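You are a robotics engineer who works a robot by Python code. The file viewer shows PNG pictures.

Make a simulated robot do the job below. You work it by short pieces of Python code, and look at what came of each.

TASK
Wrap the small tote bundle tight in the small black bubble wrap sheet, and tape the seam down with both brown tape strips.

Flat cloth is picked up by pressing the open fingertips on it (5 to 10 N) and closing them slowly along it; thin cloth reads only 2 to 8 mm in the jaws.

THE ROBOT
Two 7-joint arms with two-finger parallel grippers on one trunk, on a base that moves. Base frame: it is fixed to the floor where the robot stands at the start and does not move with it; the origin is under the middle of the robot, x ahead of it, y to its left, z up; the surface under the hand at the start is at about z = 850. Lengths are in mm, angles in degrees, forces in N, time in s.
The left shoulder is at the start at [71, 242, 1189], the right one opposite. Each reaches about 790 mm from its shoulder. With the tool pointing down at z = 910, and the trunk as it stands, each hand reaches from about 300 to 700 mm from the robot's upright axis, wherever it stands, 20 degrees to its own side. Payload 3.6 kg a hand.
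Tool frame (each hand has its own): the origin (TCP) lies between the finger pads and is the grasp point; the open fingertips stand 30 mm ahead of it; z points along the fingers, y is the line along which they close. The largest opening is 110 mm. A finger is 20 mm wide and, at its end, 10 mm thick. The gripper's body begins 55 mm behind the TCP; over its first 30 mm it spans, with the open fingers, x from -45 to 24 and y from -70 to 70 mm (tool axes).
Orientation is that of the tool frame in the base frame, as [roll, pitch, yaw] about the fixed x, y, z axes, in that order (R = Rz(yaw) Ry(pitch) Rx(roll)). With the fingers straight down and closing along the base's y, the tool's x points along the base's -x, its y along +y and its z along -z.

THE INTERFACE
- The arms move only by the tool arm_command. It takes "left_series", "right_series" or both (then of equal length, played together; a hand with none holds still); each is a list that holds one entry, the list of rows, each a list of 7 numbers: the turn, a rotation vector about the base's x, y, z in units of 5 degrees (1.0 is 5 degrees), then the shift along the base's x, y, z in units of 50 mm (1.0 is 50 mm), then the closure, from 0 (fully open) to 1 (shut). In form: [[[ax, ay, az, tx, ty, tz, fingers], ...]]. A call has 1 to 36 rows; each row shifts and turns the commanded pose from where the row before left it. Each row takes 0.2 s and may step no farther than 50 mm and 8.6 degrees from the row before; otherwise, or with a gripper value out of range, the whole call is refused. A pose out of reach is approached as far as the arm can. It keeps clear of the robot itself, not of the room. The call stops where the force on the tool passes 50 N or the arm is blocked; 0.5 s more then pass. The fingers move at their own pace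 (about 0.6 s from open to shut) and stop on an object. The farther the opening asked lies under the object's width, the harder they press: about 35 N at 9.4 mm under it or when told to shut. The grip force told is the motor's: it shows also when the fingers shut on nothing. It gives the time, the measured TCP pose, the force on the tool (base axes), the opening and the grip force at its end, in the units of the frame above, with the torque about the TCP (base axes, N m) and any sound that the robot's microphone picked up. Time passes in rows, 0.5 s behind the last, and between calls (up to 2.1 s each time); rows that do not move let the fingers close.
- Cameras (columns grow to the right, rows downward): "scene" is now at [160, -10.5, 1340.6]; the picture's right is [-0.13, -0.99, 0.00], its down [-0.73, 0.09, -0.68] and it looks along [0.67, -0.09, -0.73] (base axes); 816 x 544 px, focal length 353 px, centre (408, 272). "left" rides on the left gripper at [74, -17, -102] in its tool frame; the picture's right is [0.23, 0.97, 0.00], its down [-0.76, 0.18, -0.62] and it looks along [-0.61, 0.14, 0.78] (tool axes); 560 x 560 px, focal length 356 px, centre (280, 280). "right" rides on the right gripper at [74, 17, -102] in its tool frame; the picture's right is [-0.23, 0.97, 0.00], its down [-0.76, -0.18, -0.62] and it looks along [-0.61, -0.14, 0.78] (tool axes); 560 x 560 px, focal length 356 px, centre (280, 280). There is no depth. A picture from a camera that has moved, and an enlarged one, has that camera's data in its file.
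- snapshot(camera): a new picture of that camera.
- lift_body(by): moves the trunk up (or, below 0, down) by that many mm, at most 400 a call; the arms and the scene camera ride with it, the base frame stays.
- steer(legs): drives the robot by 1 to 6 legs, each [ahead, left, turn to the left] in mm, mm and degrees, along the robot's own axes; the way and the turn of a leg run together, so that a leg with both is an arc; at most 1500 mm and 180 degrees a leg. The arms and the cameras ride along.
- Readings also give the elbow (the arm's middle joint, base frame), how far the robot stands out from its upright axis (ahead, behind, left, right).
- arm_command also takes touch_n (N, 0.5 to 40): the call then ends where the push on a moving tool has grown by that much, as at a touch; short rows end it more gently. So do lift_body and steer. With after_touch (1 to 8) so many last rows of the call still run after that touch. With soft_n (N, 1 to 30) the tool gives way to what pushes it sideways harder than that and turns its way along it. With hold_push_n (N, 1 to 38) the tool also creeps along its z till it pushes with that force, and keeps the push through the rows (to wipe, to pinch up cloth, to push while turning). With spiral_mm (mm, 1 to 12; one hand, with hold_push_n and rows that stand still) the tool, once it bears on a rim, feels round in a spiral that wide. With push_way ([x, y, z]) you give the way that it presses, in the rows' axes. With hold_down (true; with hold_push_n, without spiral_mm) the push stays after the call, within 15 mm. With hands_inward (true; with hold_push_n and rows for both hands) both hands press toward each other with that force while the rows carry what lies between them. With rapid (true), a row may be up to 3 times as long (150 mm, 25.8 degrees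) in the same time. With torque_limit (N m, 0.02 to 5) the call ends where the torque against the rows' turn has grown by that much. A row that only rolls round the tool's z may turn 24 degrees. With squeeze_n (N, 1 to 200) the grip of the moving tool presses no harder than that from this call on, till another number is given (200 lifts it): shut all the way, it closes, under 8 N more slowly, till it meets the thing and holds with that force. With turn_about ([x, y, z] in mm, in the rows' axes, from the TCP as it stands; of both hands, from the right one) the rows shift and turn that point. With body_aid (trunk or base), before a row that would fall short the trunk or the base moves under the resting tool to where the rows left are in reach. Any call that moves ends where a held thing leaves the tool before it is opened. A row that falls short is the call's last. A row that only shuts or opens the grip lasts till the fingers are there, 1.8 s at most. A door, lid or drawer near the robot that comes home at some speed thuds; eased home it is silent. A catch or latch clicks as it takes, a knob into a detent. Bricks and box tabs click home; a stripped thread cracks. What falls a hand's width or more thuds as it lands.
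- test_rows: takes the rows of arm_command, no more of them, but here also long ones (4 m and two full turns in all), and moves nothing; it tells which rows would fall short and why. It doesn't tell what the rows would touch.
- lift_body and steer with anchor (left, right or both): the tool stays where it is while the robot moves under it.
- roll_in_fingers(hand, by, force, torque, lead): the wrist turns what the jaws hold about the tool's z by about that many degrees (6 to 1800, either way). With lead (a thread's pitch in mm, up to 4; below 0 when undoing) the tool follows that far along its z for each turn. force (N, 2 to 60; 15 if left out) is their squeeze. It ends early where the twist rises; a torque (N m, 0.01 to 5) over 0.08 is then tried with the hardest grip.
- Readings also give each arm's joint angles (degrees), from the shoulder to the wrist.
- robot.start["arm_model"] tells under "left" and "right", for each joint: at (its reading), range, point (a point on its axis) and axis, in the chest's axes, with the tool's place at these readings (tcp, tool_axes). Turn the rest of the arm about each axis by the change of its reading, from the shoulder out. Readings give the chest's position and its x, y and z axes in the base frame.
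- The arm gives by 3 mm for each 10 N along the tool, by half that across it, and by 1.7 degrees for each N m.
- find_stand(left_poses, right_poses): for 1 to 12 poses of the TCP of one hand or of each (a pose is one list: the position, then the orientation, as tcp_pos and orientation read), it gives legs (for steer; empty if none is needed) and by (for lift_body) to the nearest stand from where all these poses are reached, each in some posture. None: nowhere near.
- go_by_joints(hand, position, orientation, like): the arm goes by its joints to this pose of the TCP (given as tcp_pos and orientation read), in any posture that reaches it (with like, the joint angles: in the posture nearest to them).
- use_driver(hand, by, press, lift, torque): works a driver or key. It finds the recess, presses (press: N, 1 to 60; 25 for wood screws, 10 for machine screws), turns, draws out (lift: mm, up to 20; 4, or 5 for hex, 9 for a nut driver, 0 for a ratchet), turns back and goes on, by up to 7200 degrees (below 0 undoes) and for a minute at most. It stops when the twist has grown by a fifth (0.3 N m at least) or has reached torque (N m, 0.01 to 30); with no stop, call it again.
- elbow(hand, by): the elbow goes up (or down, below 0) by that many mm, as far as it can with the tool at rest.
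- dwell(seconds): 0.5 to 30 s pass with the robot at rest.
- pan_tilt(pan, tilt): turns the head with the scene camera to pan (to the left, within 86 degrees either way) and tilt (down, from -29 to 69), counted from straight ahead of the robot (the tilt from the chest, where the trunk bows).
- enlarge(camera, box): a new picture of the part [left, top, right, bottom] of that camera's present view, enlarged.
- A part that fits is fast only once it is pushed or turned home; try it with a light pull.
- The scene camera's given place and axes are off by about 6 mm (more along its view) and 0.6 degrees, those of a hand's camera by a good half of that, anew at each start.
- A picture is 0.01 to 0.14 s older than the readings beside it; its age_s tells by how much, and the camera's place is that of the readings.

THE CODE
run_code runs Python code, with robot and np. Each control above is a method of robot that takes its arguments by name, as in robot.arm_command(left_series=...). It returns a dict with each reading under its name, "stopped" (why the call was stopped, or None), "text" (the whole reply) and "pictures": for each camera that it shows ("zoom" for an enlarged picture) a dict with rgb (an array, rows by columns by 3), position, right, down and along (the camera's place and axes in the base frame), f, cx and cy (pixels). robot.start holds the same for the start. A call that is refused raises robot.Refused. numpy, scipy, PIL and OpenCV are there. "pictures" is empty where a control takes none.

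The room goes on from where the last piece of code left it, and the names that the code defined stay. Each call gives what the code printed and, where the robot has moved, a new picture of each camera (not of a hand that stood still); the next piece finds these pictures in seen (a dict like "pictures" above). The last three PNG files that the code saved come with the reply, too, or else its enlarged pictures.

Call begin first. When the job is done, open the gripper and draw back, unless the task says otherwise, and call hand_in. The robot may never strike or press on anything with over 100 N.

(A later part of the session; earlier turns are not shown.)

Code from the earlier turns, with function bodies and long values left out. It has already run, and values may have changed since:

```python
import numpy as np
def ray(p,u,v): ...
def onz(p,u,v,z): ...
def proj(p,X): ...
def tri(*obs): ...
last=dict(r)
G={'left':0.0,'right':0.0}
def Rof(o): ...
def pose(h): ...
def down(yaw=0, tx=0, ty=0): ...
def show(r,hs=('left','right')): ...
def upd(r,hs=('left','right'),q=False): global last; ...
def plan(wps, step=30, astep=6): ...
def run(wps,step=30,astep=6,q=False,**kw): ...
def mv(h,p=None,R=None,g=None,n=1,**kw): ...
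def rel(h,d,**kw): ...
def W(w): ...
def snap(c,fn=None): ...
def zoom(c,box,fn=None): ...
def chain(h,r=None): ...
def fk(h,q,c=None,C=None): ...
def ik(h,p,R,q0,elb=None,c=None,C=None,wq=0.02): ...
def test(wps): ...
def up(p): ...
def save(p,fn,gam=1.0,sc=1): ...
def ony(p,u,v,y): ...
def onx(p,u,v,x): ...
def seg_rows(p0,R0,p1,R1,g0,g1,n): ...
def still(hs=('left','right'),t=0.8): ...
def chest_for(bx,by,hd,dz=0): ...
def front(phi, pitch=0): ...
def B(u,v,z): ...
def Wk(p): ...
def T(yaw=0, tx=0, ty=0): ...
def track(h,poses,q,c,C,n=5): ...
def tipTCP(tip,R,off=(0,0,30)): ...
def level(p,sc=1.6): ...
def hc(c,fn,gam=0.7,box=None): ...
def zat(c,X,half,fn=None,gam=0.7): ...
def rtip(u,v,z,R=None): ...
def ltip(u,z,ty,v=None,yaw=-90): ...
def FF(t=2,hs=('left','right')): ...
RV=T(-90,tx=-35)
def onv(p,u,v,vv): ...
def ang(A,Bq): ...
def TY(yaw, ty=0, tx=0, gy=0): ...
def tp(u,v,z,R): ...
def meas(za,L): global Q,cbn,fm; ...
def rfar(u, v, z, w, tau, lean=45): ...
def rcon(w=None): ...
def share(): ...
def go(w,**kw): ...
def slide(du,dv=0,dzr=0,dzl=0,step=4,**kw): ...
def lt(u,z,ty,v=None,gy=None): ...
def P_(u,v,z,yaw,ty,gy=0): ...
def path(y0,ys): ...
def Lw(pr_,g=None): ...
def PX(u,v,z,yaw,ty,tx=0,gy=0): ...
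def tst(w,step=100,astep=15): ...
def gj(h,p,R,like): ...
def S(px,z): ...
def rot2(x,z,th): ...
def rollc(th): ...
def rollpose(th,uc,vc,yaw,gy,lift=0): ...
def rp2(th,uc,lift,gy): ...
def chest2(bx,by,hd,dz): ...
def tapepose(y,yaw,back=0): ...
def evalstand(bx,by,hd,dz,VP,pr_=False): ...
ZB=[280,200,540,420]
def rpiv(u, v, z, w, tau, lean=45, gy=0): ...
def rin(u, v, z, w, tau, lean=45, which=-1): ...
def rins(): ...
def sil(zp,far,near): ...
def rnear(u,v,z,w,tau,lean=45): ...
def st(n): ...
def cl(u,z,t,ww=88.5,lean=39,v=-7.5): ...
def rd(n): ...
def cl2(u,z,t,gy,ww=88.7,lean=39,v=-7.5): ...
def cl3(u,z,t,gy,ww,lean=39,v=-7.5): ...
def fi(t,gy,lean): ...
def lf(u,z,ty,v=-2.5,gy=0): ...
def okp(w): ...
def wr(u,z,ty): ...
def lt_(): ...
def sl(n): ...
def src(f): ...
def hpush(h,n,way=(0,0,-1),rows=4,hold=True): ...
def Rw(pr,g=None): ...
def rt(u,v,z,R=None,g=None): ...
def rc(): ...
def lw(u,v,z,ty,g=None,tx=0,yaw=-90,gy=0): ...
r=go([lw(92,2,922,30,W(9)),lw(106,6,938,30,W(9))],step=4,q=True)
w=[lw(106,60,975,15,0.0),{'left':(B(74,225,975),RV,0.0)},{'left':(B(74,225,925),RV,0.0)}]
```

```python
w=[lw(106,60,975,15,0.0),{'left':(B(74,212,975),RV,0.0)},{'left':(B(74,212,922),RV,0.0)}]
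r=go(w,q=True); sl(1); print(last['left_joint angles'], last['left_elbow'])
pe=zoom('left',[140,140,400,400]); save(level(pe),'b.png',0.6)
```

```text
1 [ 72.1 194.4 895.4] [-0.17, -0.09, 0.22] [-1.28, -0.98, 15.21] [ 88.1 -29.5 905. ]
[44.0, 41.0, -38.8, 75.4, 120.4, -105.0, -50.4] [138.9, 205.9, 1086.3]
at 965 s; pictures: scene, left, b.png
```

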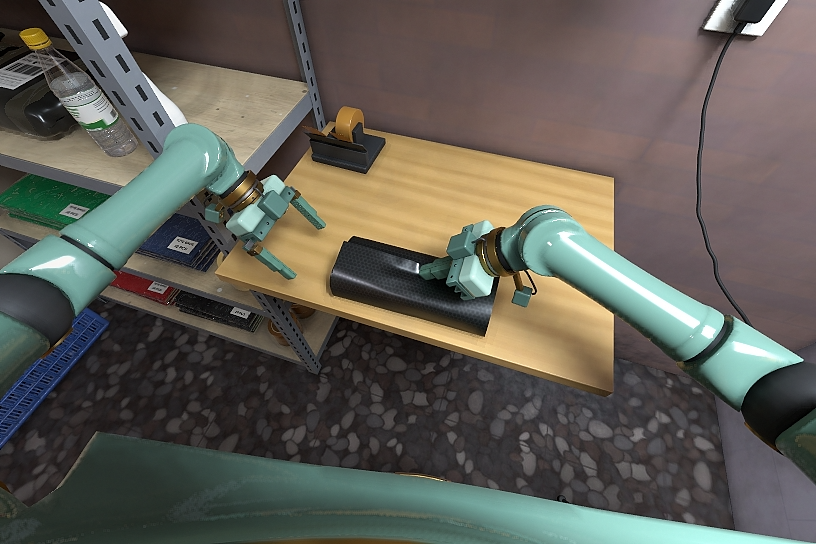

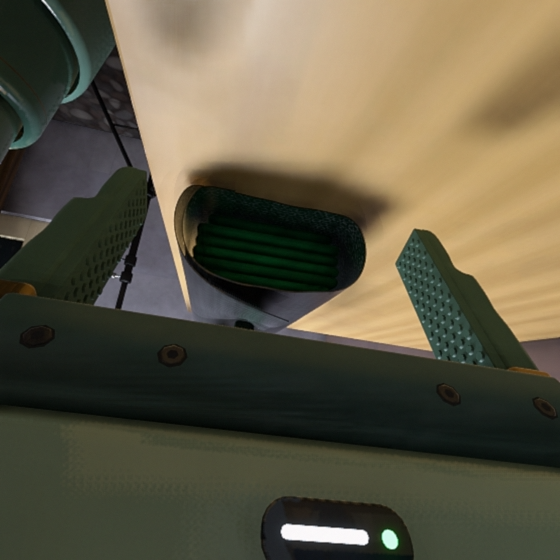

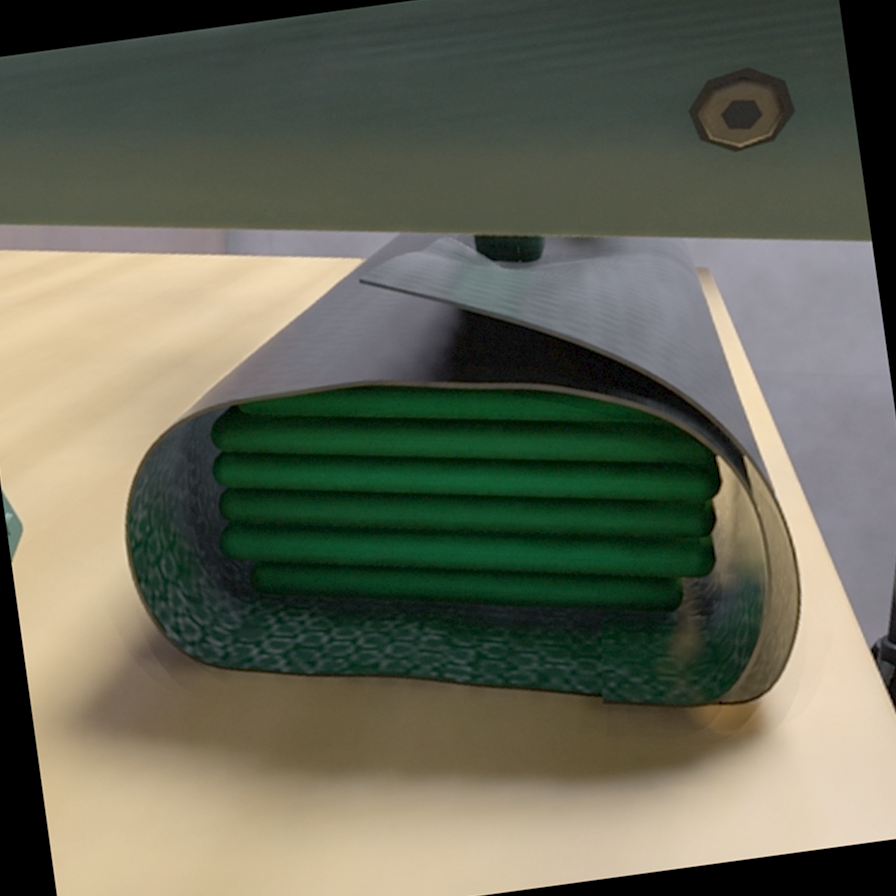

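```python
p,R=tapepose(126,-90,70)[:2]
print(p,R.as_matrix().round(2))
w=[{'left':(B(74,205,985),RV,W(30))},{'left':(np.array([520,100,1050.]),down(-90,0,-15),W(30))},{'left':(p,R,W(30))}]
tst(w)
```

```text
[ 620.8  126.  1040.9] [[-0.   0.8  0.6]
 [ 1.   0.   0. ]
 [-0.   0.6 -0.8]]
6 every row is in reach
0 1; 1 4; 2 6;
at 965 s; pictures: scene
```

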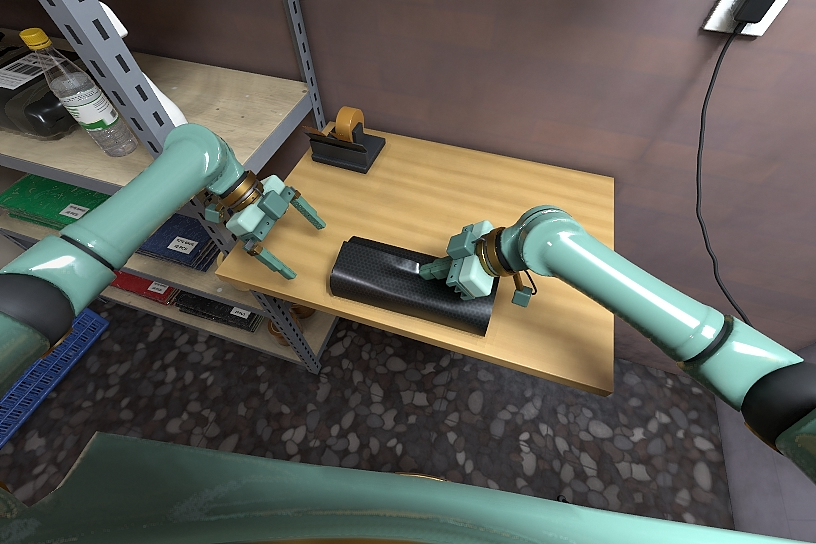

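```python
r=go(w,q=True); sl(1); print(last['left_joint angles'], last['left_elbow'], last['chest position'])
pl1=snap('left'); save(level(pl1),'b.png',0.8)
ps1=zoom('scene',[270,80,410,190],'a.png')
```

```text
1 [ 284.2  234.8 1020.3] [0.03, -0.29, -0.07] [-1.6, -0.75, 14.93] [ 88.1 -29.5 905. ]
[64.1, 28.9, -44.8, 69.4, 68.8, -80.9, -54.2] [227.3, 163.7, 1137.5] [40.1, -260.3, 1266.7]
at 969 s; pictures: scene, left, b.png, a.png
```

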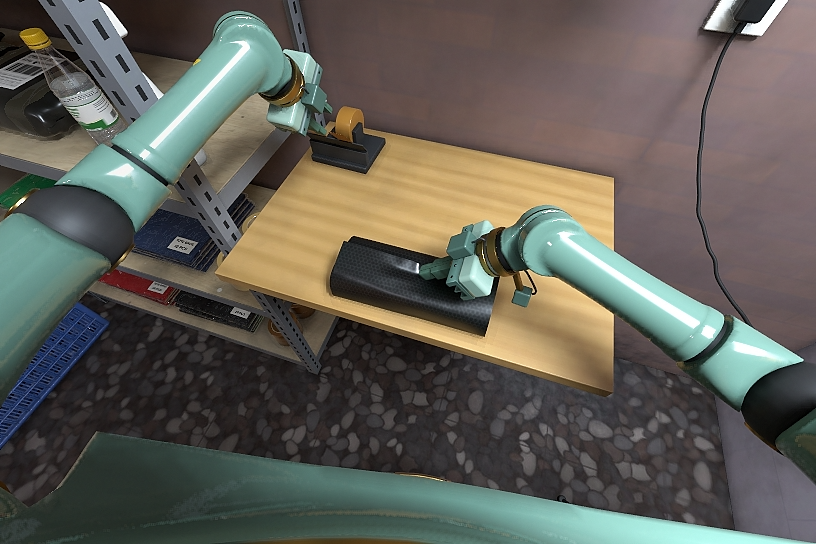

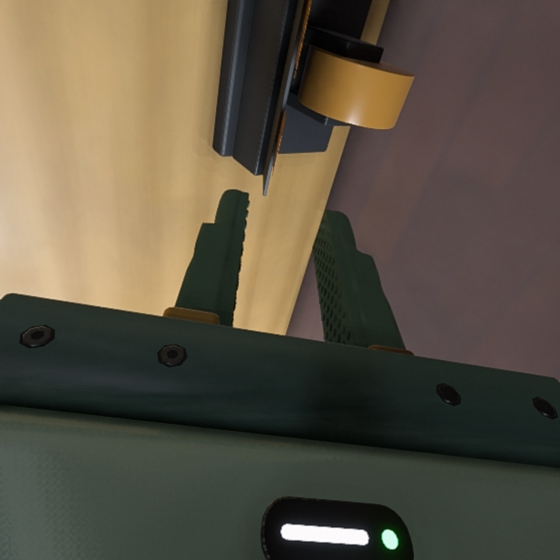

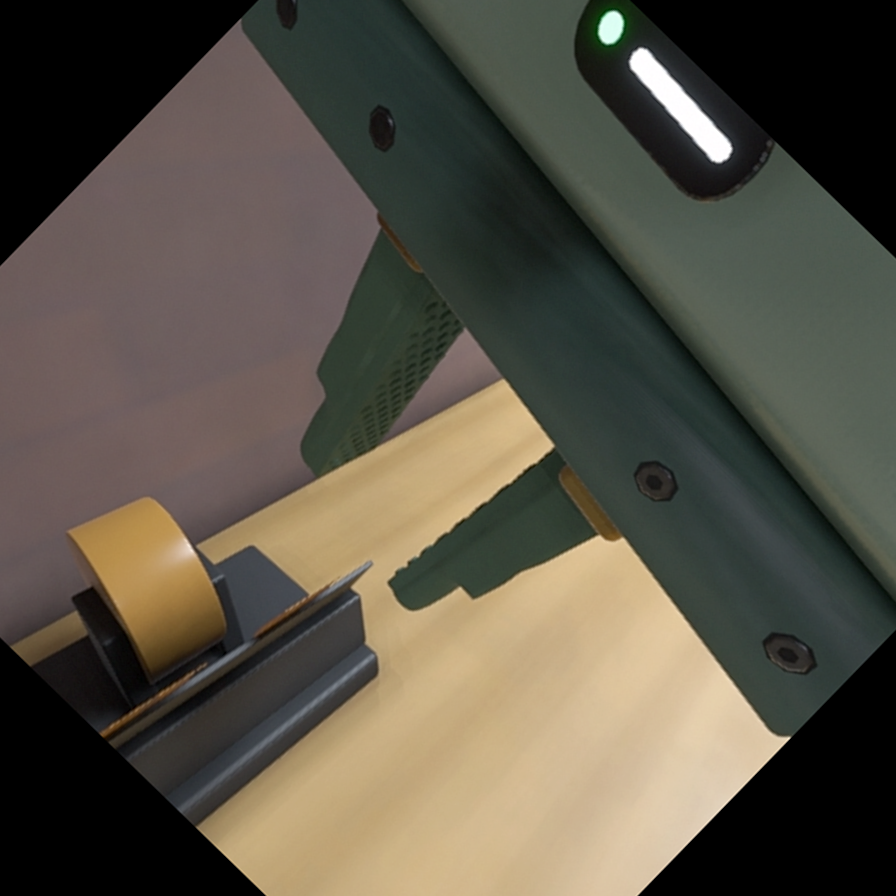

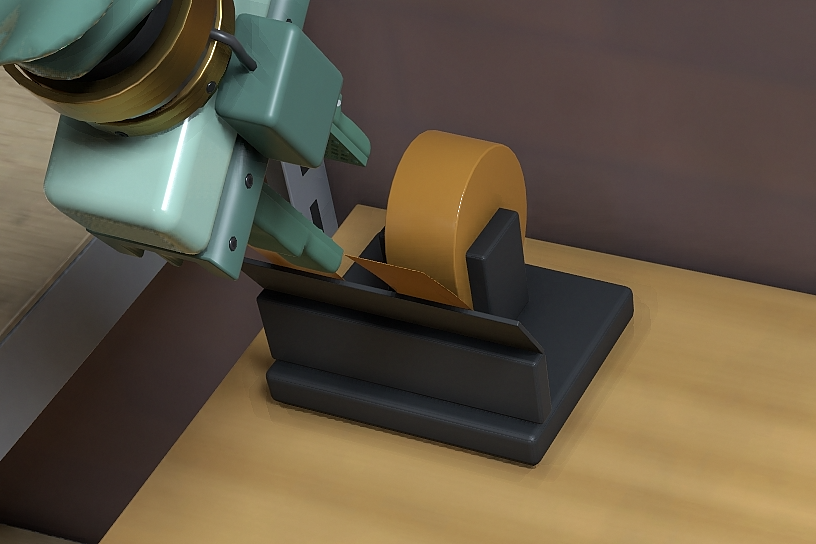

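```python
pA=p+R.apply([-15,65,-10]); RA=down(-90,0,-20)
r=go([{'left':(pA,RA,W(110))}],q=True); sl(1)
pl2=snap('left'); save(pl2,'a.png',0.8,1.6)
pB=p+R.apply([-15,-35,5]); RB=down(-90,0,-50)
r=go([{'left':(p,R,W(110))},{'left':(pB,RB,W(110))}],q=True); sl(1)
pl3=snap('left'); save(pl3,'b.png',0.8,1.6)
```

```text
left hand would fall short: row 1 (row 1: the arm is stretched; short by 4.0 mm and 1.0 degrees; the last pose is in reach with the trunk moved by -50.0 mm; with body_aid the robot looks for a place from which the rows are in reach)
Traceback (most recent call last):
  File "code199", line 3, in <module>
    r=go([{'left':(pA,RA,W(110))}],q=True); sl(1)
  File "code90", line 3, in go
    if not test(w): raise RuntimeError('rows would fall short')
                    ^^^^^^^^^^^^^^^^^^^^^^^^^^^^^^^^^^^^^^^^^^^
RuntimeError: rows would fall short
at 969 s; pictures: scene
```

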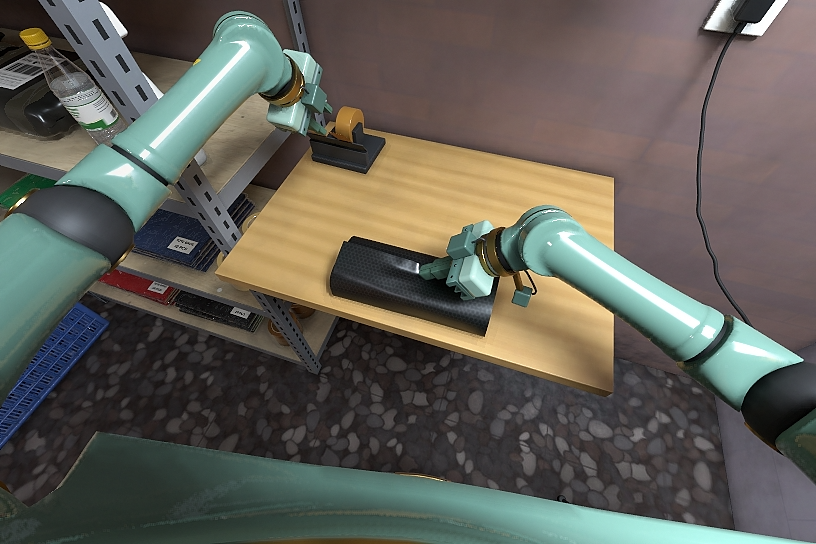

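```python
pA=p+R.apply([-15,50,0]); RA=down(-90,0,-32)
r=go([{'left':(pA,RA,W(110))}],q=True); sl(1)
pl2=snap('left'); save(pl2,'a.png',0.8,1.6)
pB=p+R.apply([-15,-35,5]); RB=down(-90,0,-50)
r=go([{'left':(p,R,W(110))},{'left':(pB,RB,W(110))}],q=True); sl(1)
pl3=snap('left'); save(pl3,'b.png',0.8,1.6)
```

```text
1 [ 320.7  219.1 1045.1] [0.24, 0.06, 0.12] [-1.21, -0.68, 14.94] [ 88.1 -29.5 905. ]
1 [260.  220.1 997.5] [0.3, -0.05, -0.13] [-1.25, -0.67, 14.9] [ 88.1 -29.5 905. ]
at 973 s; pictures: scene, left, a.png, b.png
```

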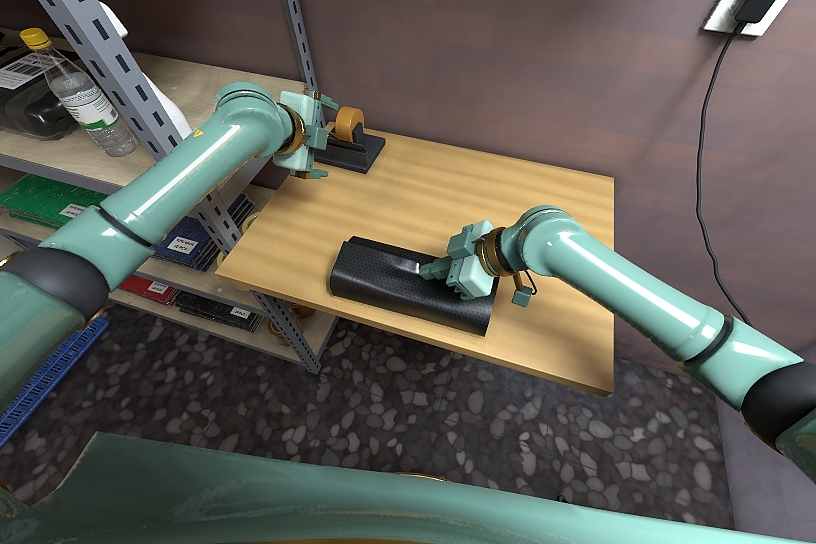

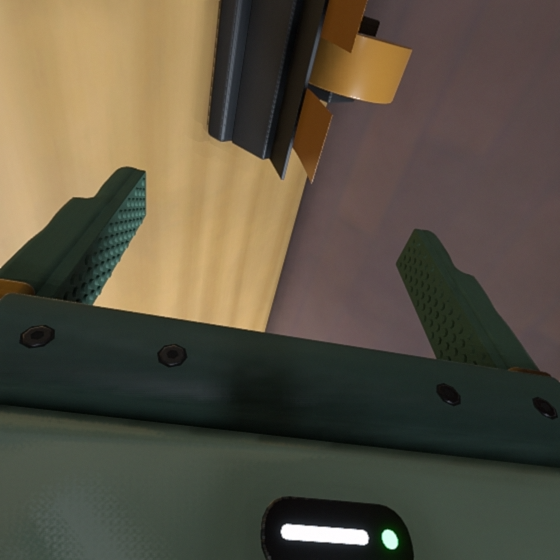

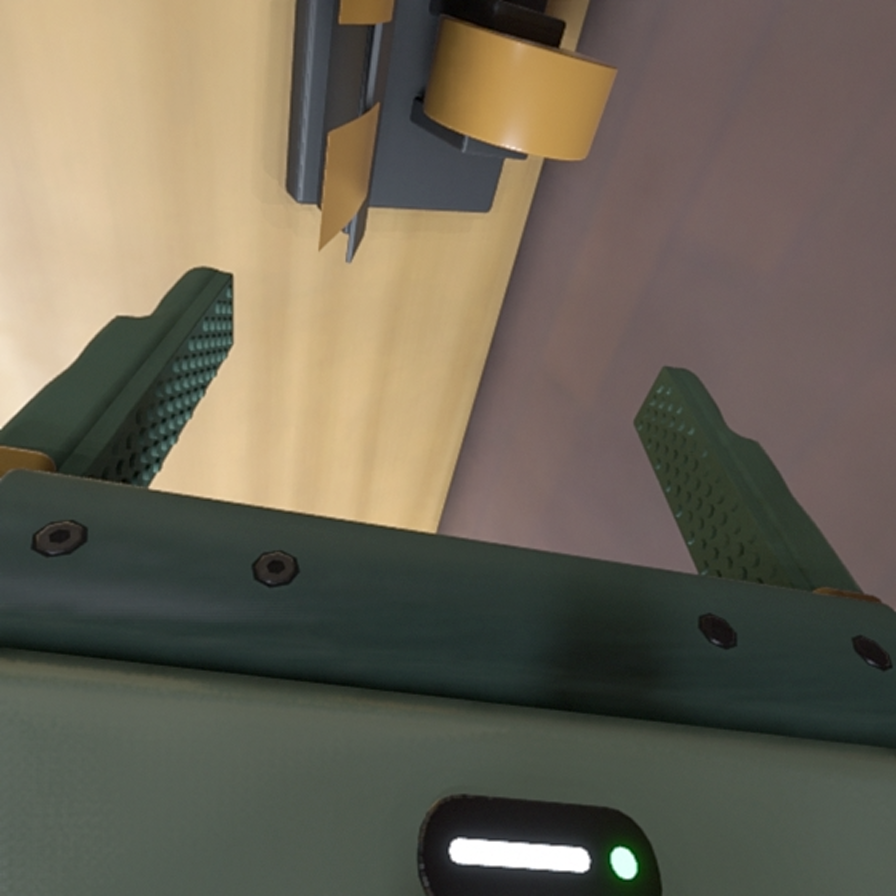

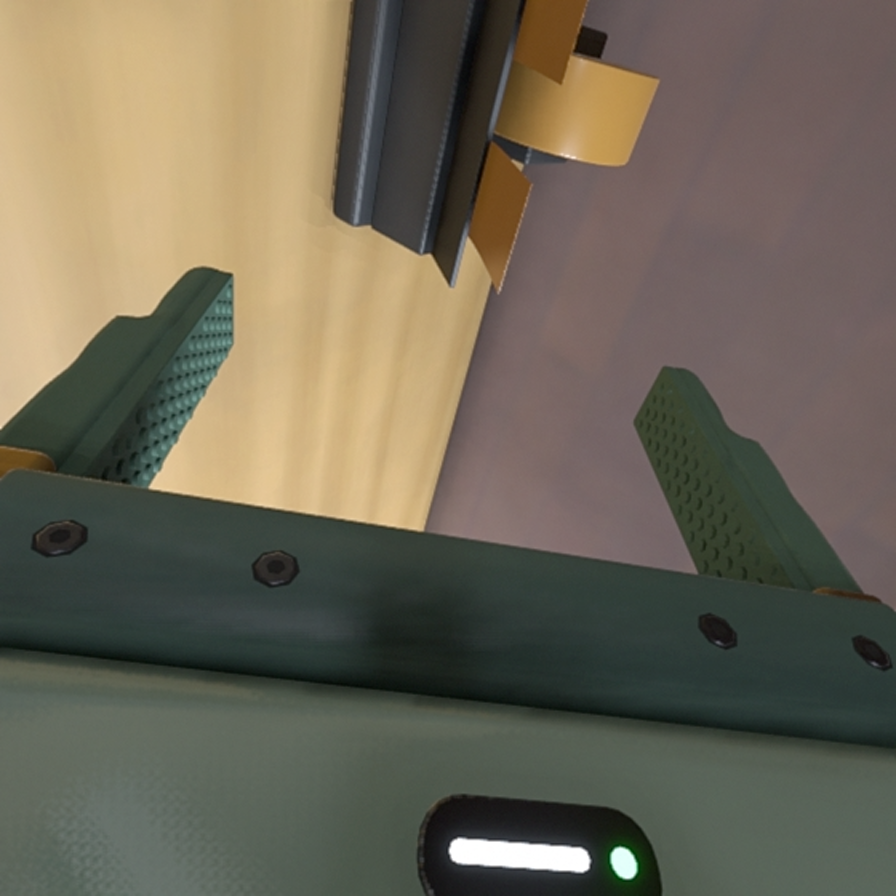

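```python
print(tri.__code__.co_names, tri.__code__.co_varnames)
def ray(p,u,v):
    d=np.array(p['along'])+np.array(p['right'])*(u-p['cx'])/p['f']+np.array(p['down'])*(v-p['cy'])/p['f']
    return np.array(p['position'],float), d/np.linalg.norm(d)
def tri2(*obs):
    A=np.zeros((3,3)); b=np.zeros(3); rs=[ray(*o) for o in obs]
    for o,d in rs:
        M=np.eye(3)-np.outer(d,d); A+=M; b+=M@o
    X=np.linalg.solve(A,b)
    return X,[float(np.linalg.norm(np.cross(X-o,d)).round(1)) for o,d in rs]
s=1.6
c1=tri2((pl2,319/s,251/s),(pl3,500/s,293/s)); c2=tri2((pl2,328/s,131/s),(pl3,532/s,184/s))
c3=tri2((pl2,338.5/s,24/s),(pl3,562/s,84/s))
pc=tri2((pl2,348/s,262/s),(pl3,452/s,287/s))
print(c1,c2,c3,pc,sep='\n')
# strip end on the plate: ray at y of edges
for (u,v,y) in [(380,101,c2[0][1]),(367,197,c1[0][1])]:
    o,d=ray(pl2,u/s,v/s); print(o+d*(y-o[1])/d[1])
```

```text
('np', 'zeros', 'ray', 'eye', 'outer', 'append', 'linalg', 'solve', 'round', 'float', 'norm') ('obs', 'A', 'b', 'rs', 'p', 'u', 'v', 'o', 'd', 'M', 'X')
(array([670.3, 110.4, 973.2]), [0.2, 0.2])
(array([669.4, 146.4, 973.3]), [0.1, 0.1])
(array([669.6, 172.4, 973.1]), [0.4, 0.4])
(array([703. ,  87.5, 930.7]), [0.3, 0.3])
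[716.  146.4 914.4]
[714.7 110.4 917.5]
at 973 s; pictures: none, as the robot has not moved
```

```python
sd=np.array([0.625,0,-0.78]); sd/=np.linalg.norm(sd)
def tp(x,y,z,ty,g=None):
    R=down(-89,0,ty); return {'left':(np.array([x,y,z],float)-R.apply([0,0,30]),R,g)}
def ltb():
    p,R=pose('left'); return (p+R.apply([0,0,30])).round(1)
T1=np.array([669.9,128.4,973.2])
a=T1-sd*30; b=T1+sd*13
print(down(-89,0,-38.5).as_matrix().round(3))
tst([tp(*a,-38.5,W(26)),tp(*b,-38.5),tp(693,128.4,970,-33),tp(708,128.4,972,-28),tp(726,128.4,978,-28),tp(726,128.4,1010,-30)])
```

```text
[[-0.   0.8  0.6]
 [ 1.   0.   0. ]
 [-0.   0.6 -0.8]]
6 left hand would fall short: row 4, 5, 6 (row 4: the arm is stretched; short by 14.0 mm and 4.0 degrees; the last pose is in reach with the trunk moved by -100.0 mm; with body_aid the robot looks for a place from which the rows are in reach)
0 1; 1 2; 2 3; 3 4; 4 5; 5 6;
at 973 s; pictures: scene
```

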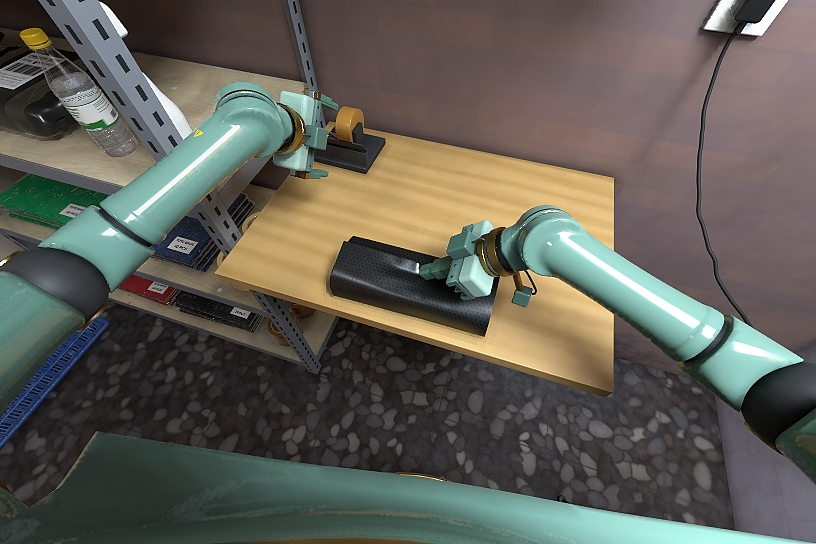

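```python
tst([tp(*a,-38.5,W(26)),tp(*b,-38.5),tp(693,128.4,970,-38.5),tp(708,128.4,972,-38.5),tp(724,128.4,978,-40),tp(724,128.4,1010,-42)])
r=go([tp(*(T1-sd*45),-38.5,W(26)),tp(*a,-38.5,W(26))],q=True)
r=go([tp(*b,-38.5)],step=10,q=True); sl(1); print(ltb(),b)
hc('left','b.png',0.8,[180,90,400,310])
ps1=zoom('scene',[280,90,380,165],'a.png')
```

```text
6 left hand would fall short: row 5 (row 5: the arm is stretched; short by 6.0 mm and 0.0 degrees; another posture of the arm reaches the last pose; with body_aid the robot looks for a place from which the rows are in reach)
0 1; 1 2; 2 3; 3 4; 4 5; 5 6; 
1 [323.1 234.2 960.1] [0.27, 0.11, -0.06] [-1.46, -0.58, 15.29] [ 88.1 -29.5 905. ]
[679.6 127.3 960.1] [678.  128.4 963.1]
at 977 s; pictures: scene, left, b.png, a.png
```

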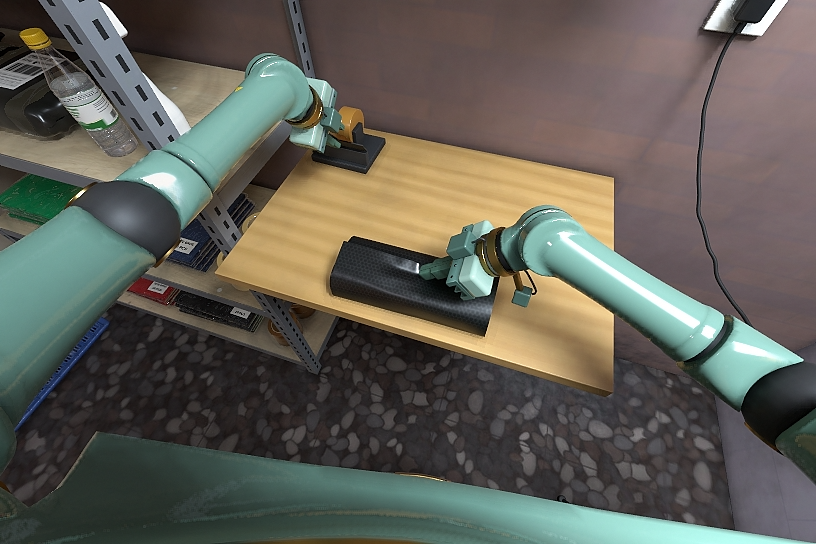

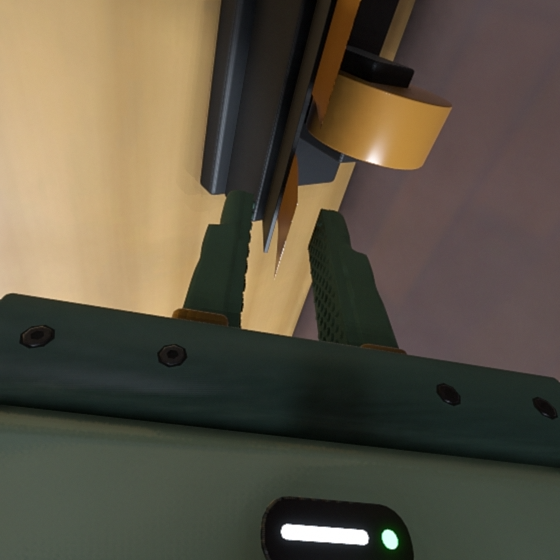

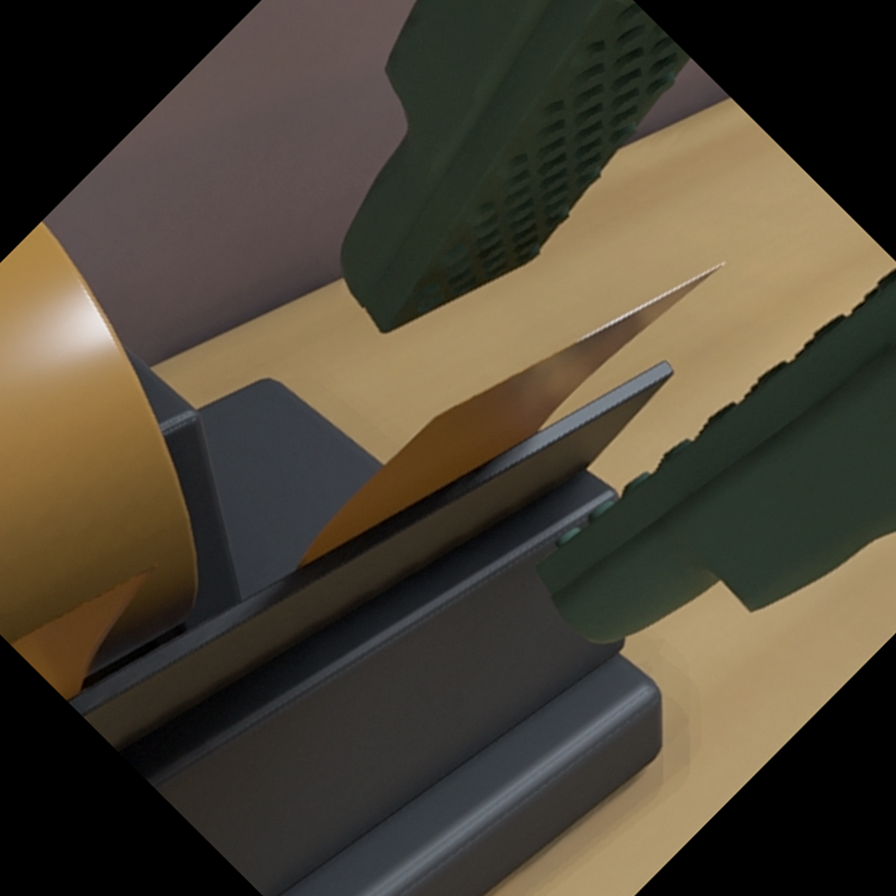

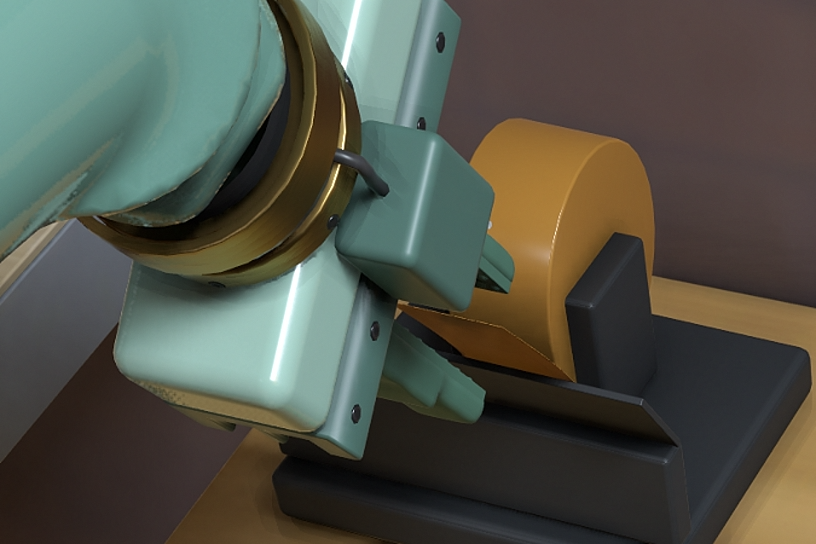

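```python
def tool(h,X):
    p,R=pose(h); return R.inv().apply(np.array(X)-p).round(1)
print(tool('left',c1[0]),tool('left',c2[0]))
r=go([tp(*(T1+sd*12+[0,0.5,0.5]),-38.5)],step=3,q=True); sl(0)
print(tool('left',c1[0]),tool('left',c2[0]))
p_,R_=pose('left')
r=robot.arm_command(left_series=[[[0,0,0,0,0,0,W(12)],[0,0,0,0,0,0,W(6)],[0,0,0,0,0,0,1],[0,0,0,0,0,0,1],[0,0,0,0,0,0,1]]]); G['left']=1.0; upd(r,q=True)
sl(1); print(ltb(), last['left_grip_width'], last['left_gripper_force'])
hc('left','b.png',0.8,[180,90,400,310])
ps1=zoom('scene',[280,90,380,165],'a.png')
```

```text
[-16.9   0.5  14. ] [19.1  0.5 13.4]
0 [321.  234.6 966.3] [-0.13, 0.32, 0.08] [-1.59, -0.99, 14.78] [ 88.1 -29.5 905. ]
[-17.2  -1.7  20.2] [18.8 -1.6 19.5]
1 [320.9 234.6 966.5] [0.92, 0.17, -0.36] [-1.59, -0.93, 14.94] [ 87.9 -29.5 905. ]
[677.3 127.6 966.5] 1.4 34.8
at 981 s; pictures: scene, left, b.png, a.png
```

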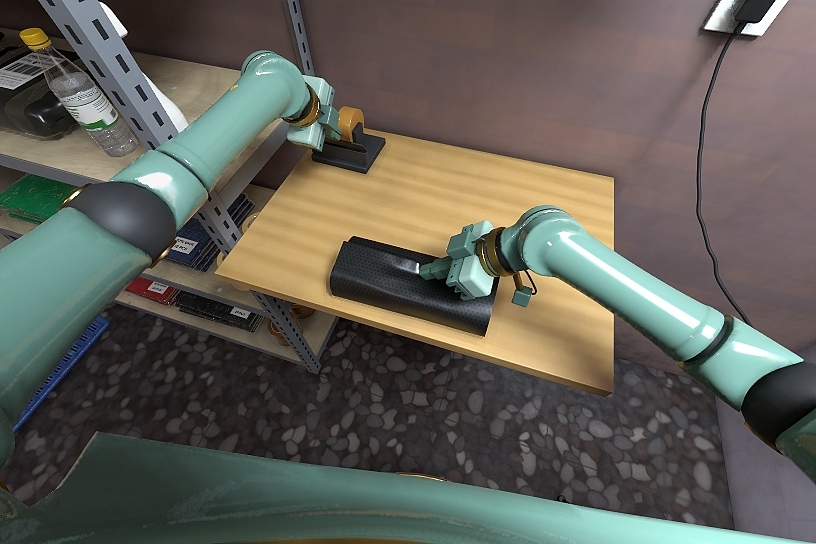

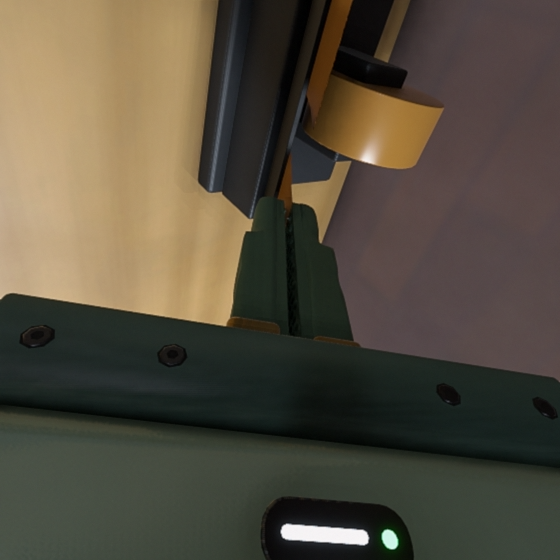

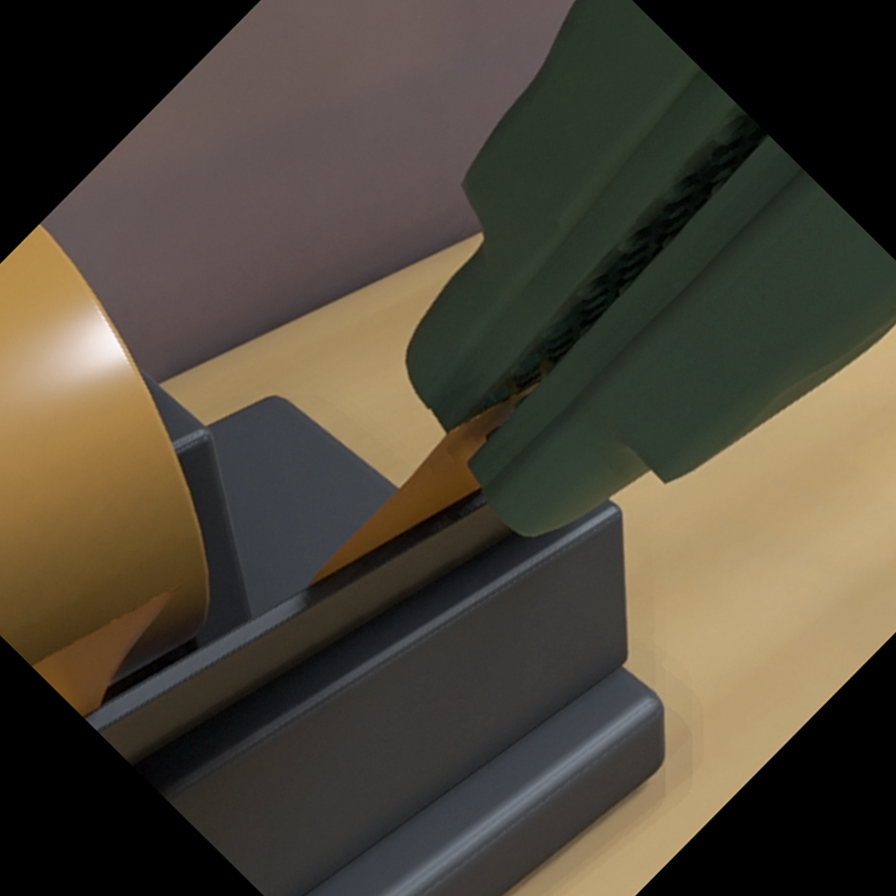

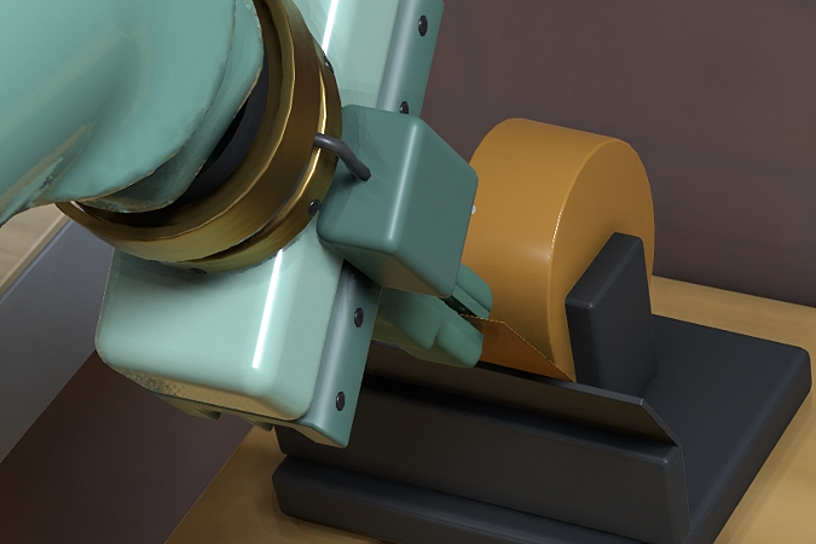

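```python
def pf(n):
    upd(robot.dwell(seconds=0.6),q=True); print(n,ltb(),last['left_mean force'],last['left_grip_width'],'R',last['right_mean force'])
for i,(x,z) in enumerate([(686,970.5),(695,973),(703,974),(708,976)]):
    r=go([tp(x,128.4,z,-38.5)],step=3,touch_n=6,q=True)
    pf(i)
    if r['stopped']: break
hc('left','b.png',0.8,[180,90,400,310])
ps1=zoom('scene',[280,90,380,165],'a.png')
```

```text
0 [685.9 128.5 970.9] [-0.08, -0.13, -0.13] 1.4 R [-1.16, -0.96, 15.29]
1 [695.9 128.8 972.7] [-0.11, 0.0, -0.39] 1.4 R [-1.76, -1.09, 14.71]
2 [702.  129.  974.9] [0.03, 0.02, -1.13] 1.4 R [-1.69, -0.53, 15.06]
3 [708.7 127.9 976. ] [-0.19, 0.52, -1.49] 1.4 R [-1.5, -0.9, 15.13]
at 988 s; pictures: scene, left, b.png, a.png
```

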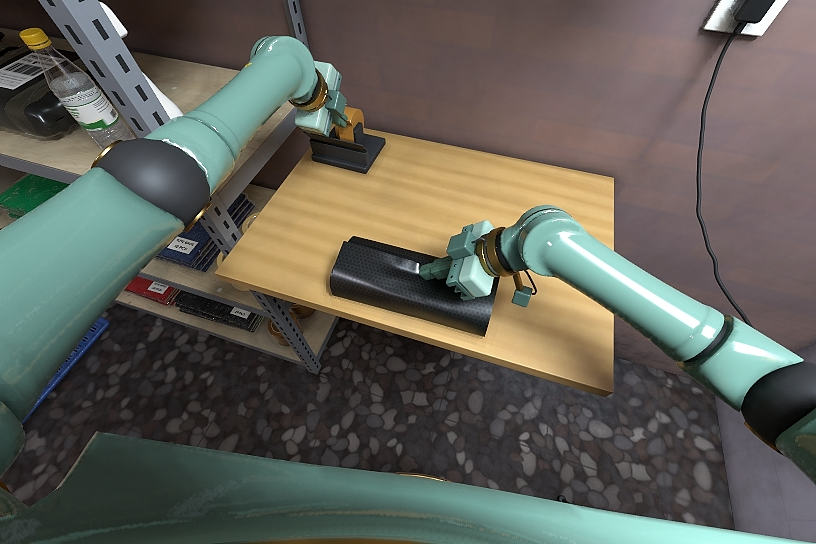

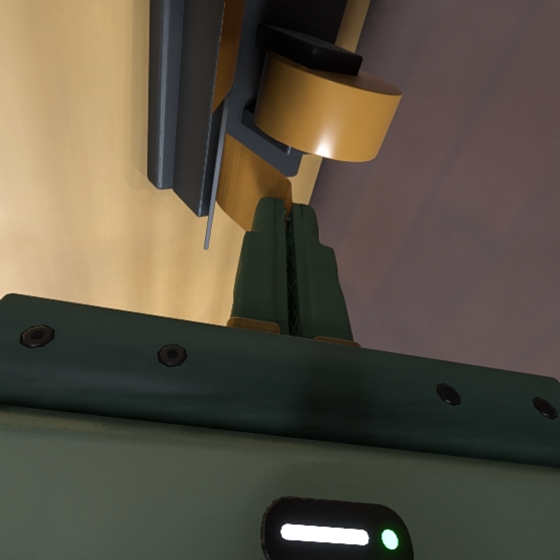

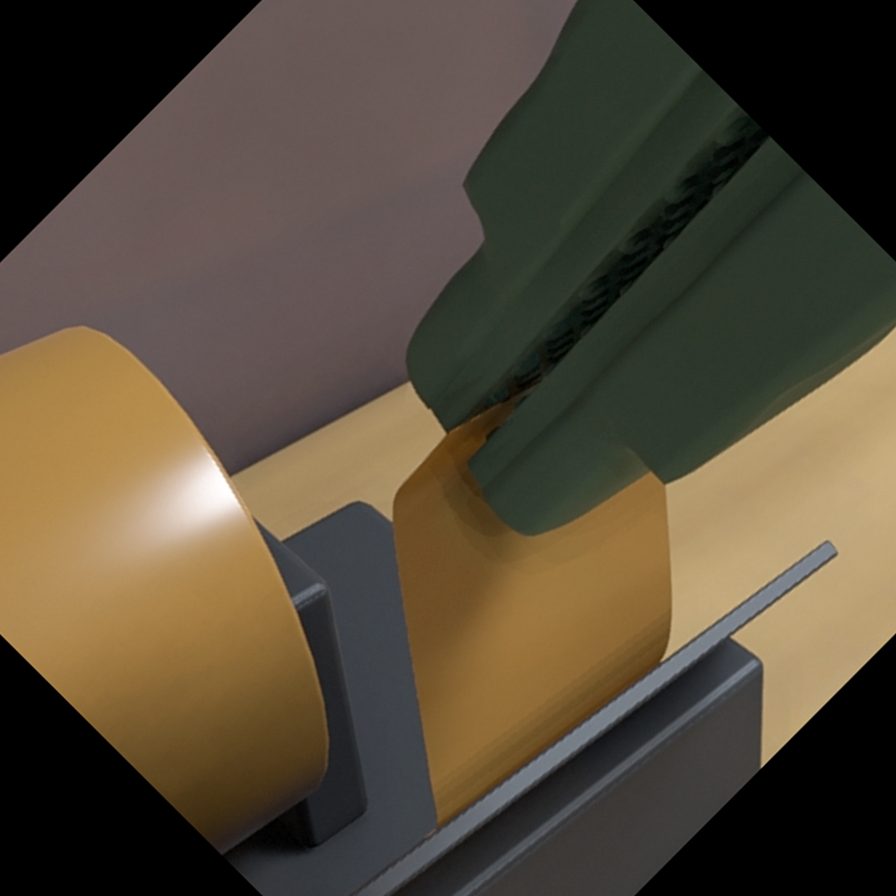

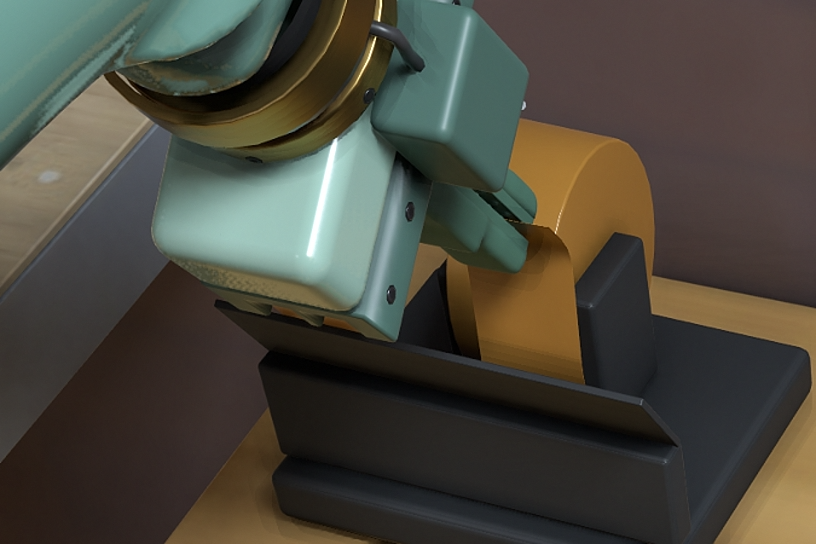

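```python
for i,(x,z) in enumerate([(713,978),(716,981),(717,985),(717,990),(717,996)]):
    r=go([tp(x,128.4,z,-39.5)],step=3,touch_n=6,q=True)
    pf(i)
    if r['stopped'] or abs(last['left_mean force'][2])>6: break
hc('left','b.png',0.8,[180,90,400,310])
ps1=zoom('scene',[280,90,380,165],'a.png')
```

```text
0 [712.5 129.3 977.4] [-0.02, 0.2, -3.76] 1.4 R [-1.45, -1.27, 15.58]
1 [716.5 129.  981.3] [-0.27, -0.29, -1.15] 1.4 R [-1.16, -0.68, 15.25]
2 [716.2 126.9 984.3] [-0.21, 0.38, -1.17] 1.4 R [-1.99, -1.13, 15.34]
3 [716.5 130.6 993.4] [-0.26, 0.07, 0.07] 1.4 R [-1.78, -0.93, 15.44]
4 [718.3 128.2 993.2] [0.0, -0.02, -0.06] 1.4 R [-1.48, -0.67, 14.77]
at 996 s; pictures: scene, left, b.png, a.png
```

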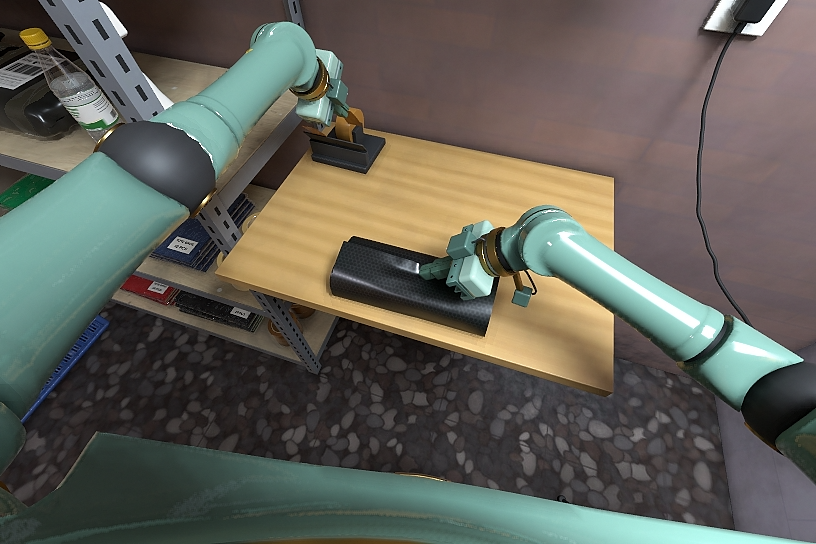

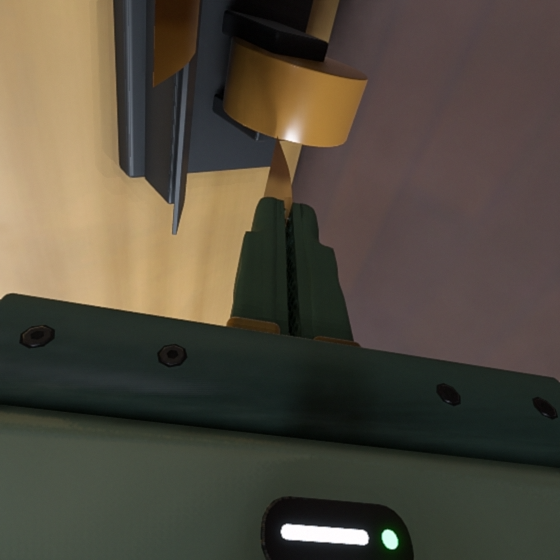

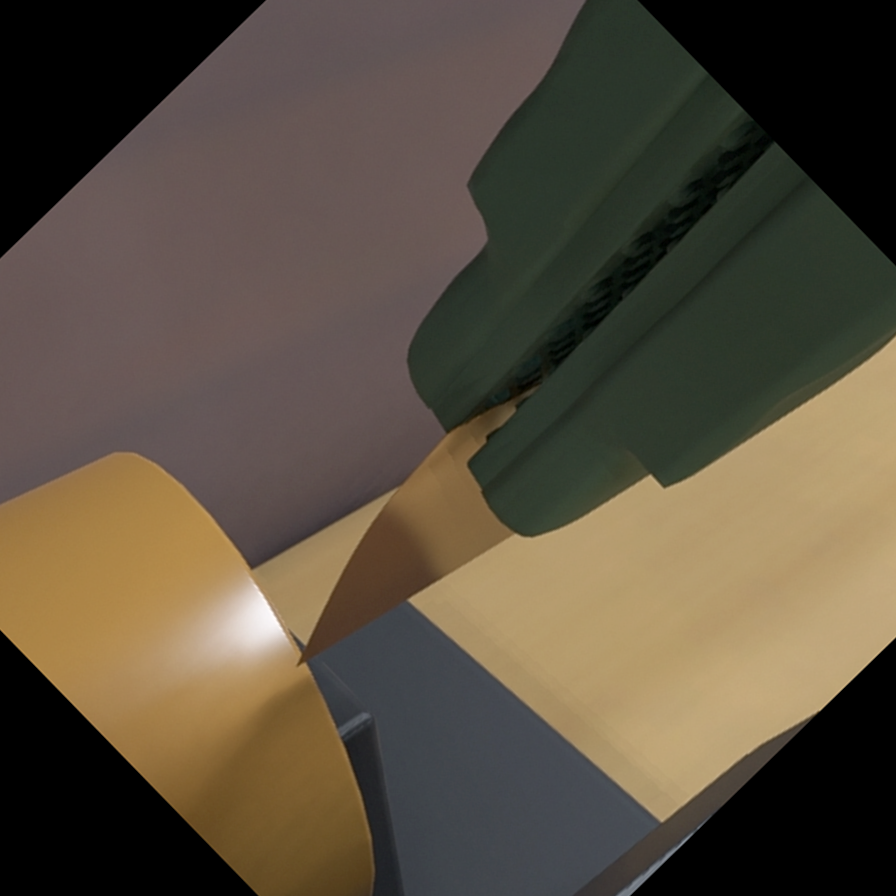

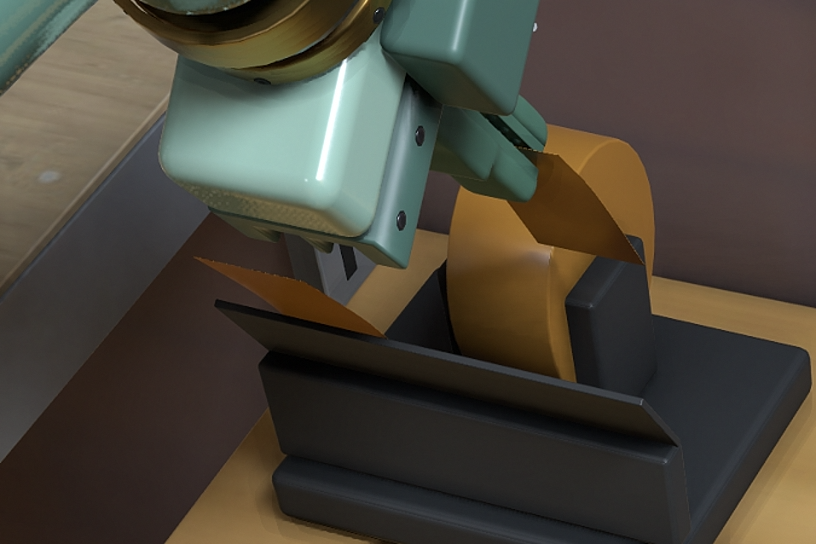

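```python
w=[tp(700,125,1015,-40),tp(660,110,1040,-42),lw(150,90,1030,-48),lw(60,55,990,-55)]
tst(w)
r=go(w,step=15,q=True); sl(1); print(last['left_grip_width'],last['left_joint angles'],last['left_elbow'])
hc('left','b.png',0.8,[150,40,430,320])
z=zoom('scene',[280,170,520,330],'a.png')
```

```text
7 every row is in reach
0 1; 1 2; 2 5; 3 7; 
1 [ 59.6  54.9 990.7] [-0.05, 0.32, 0.21] [-1.41, -0.9, 14.8] [ 88.  -29.6 905. ]
1.4 [29.8, 35.3, -57.2, 135.2, 27.0, -100.8, -0.9] [96.9, 164.6, 1029.7]
at 1003 s; pictures: scene, left, b.png, a.png
```

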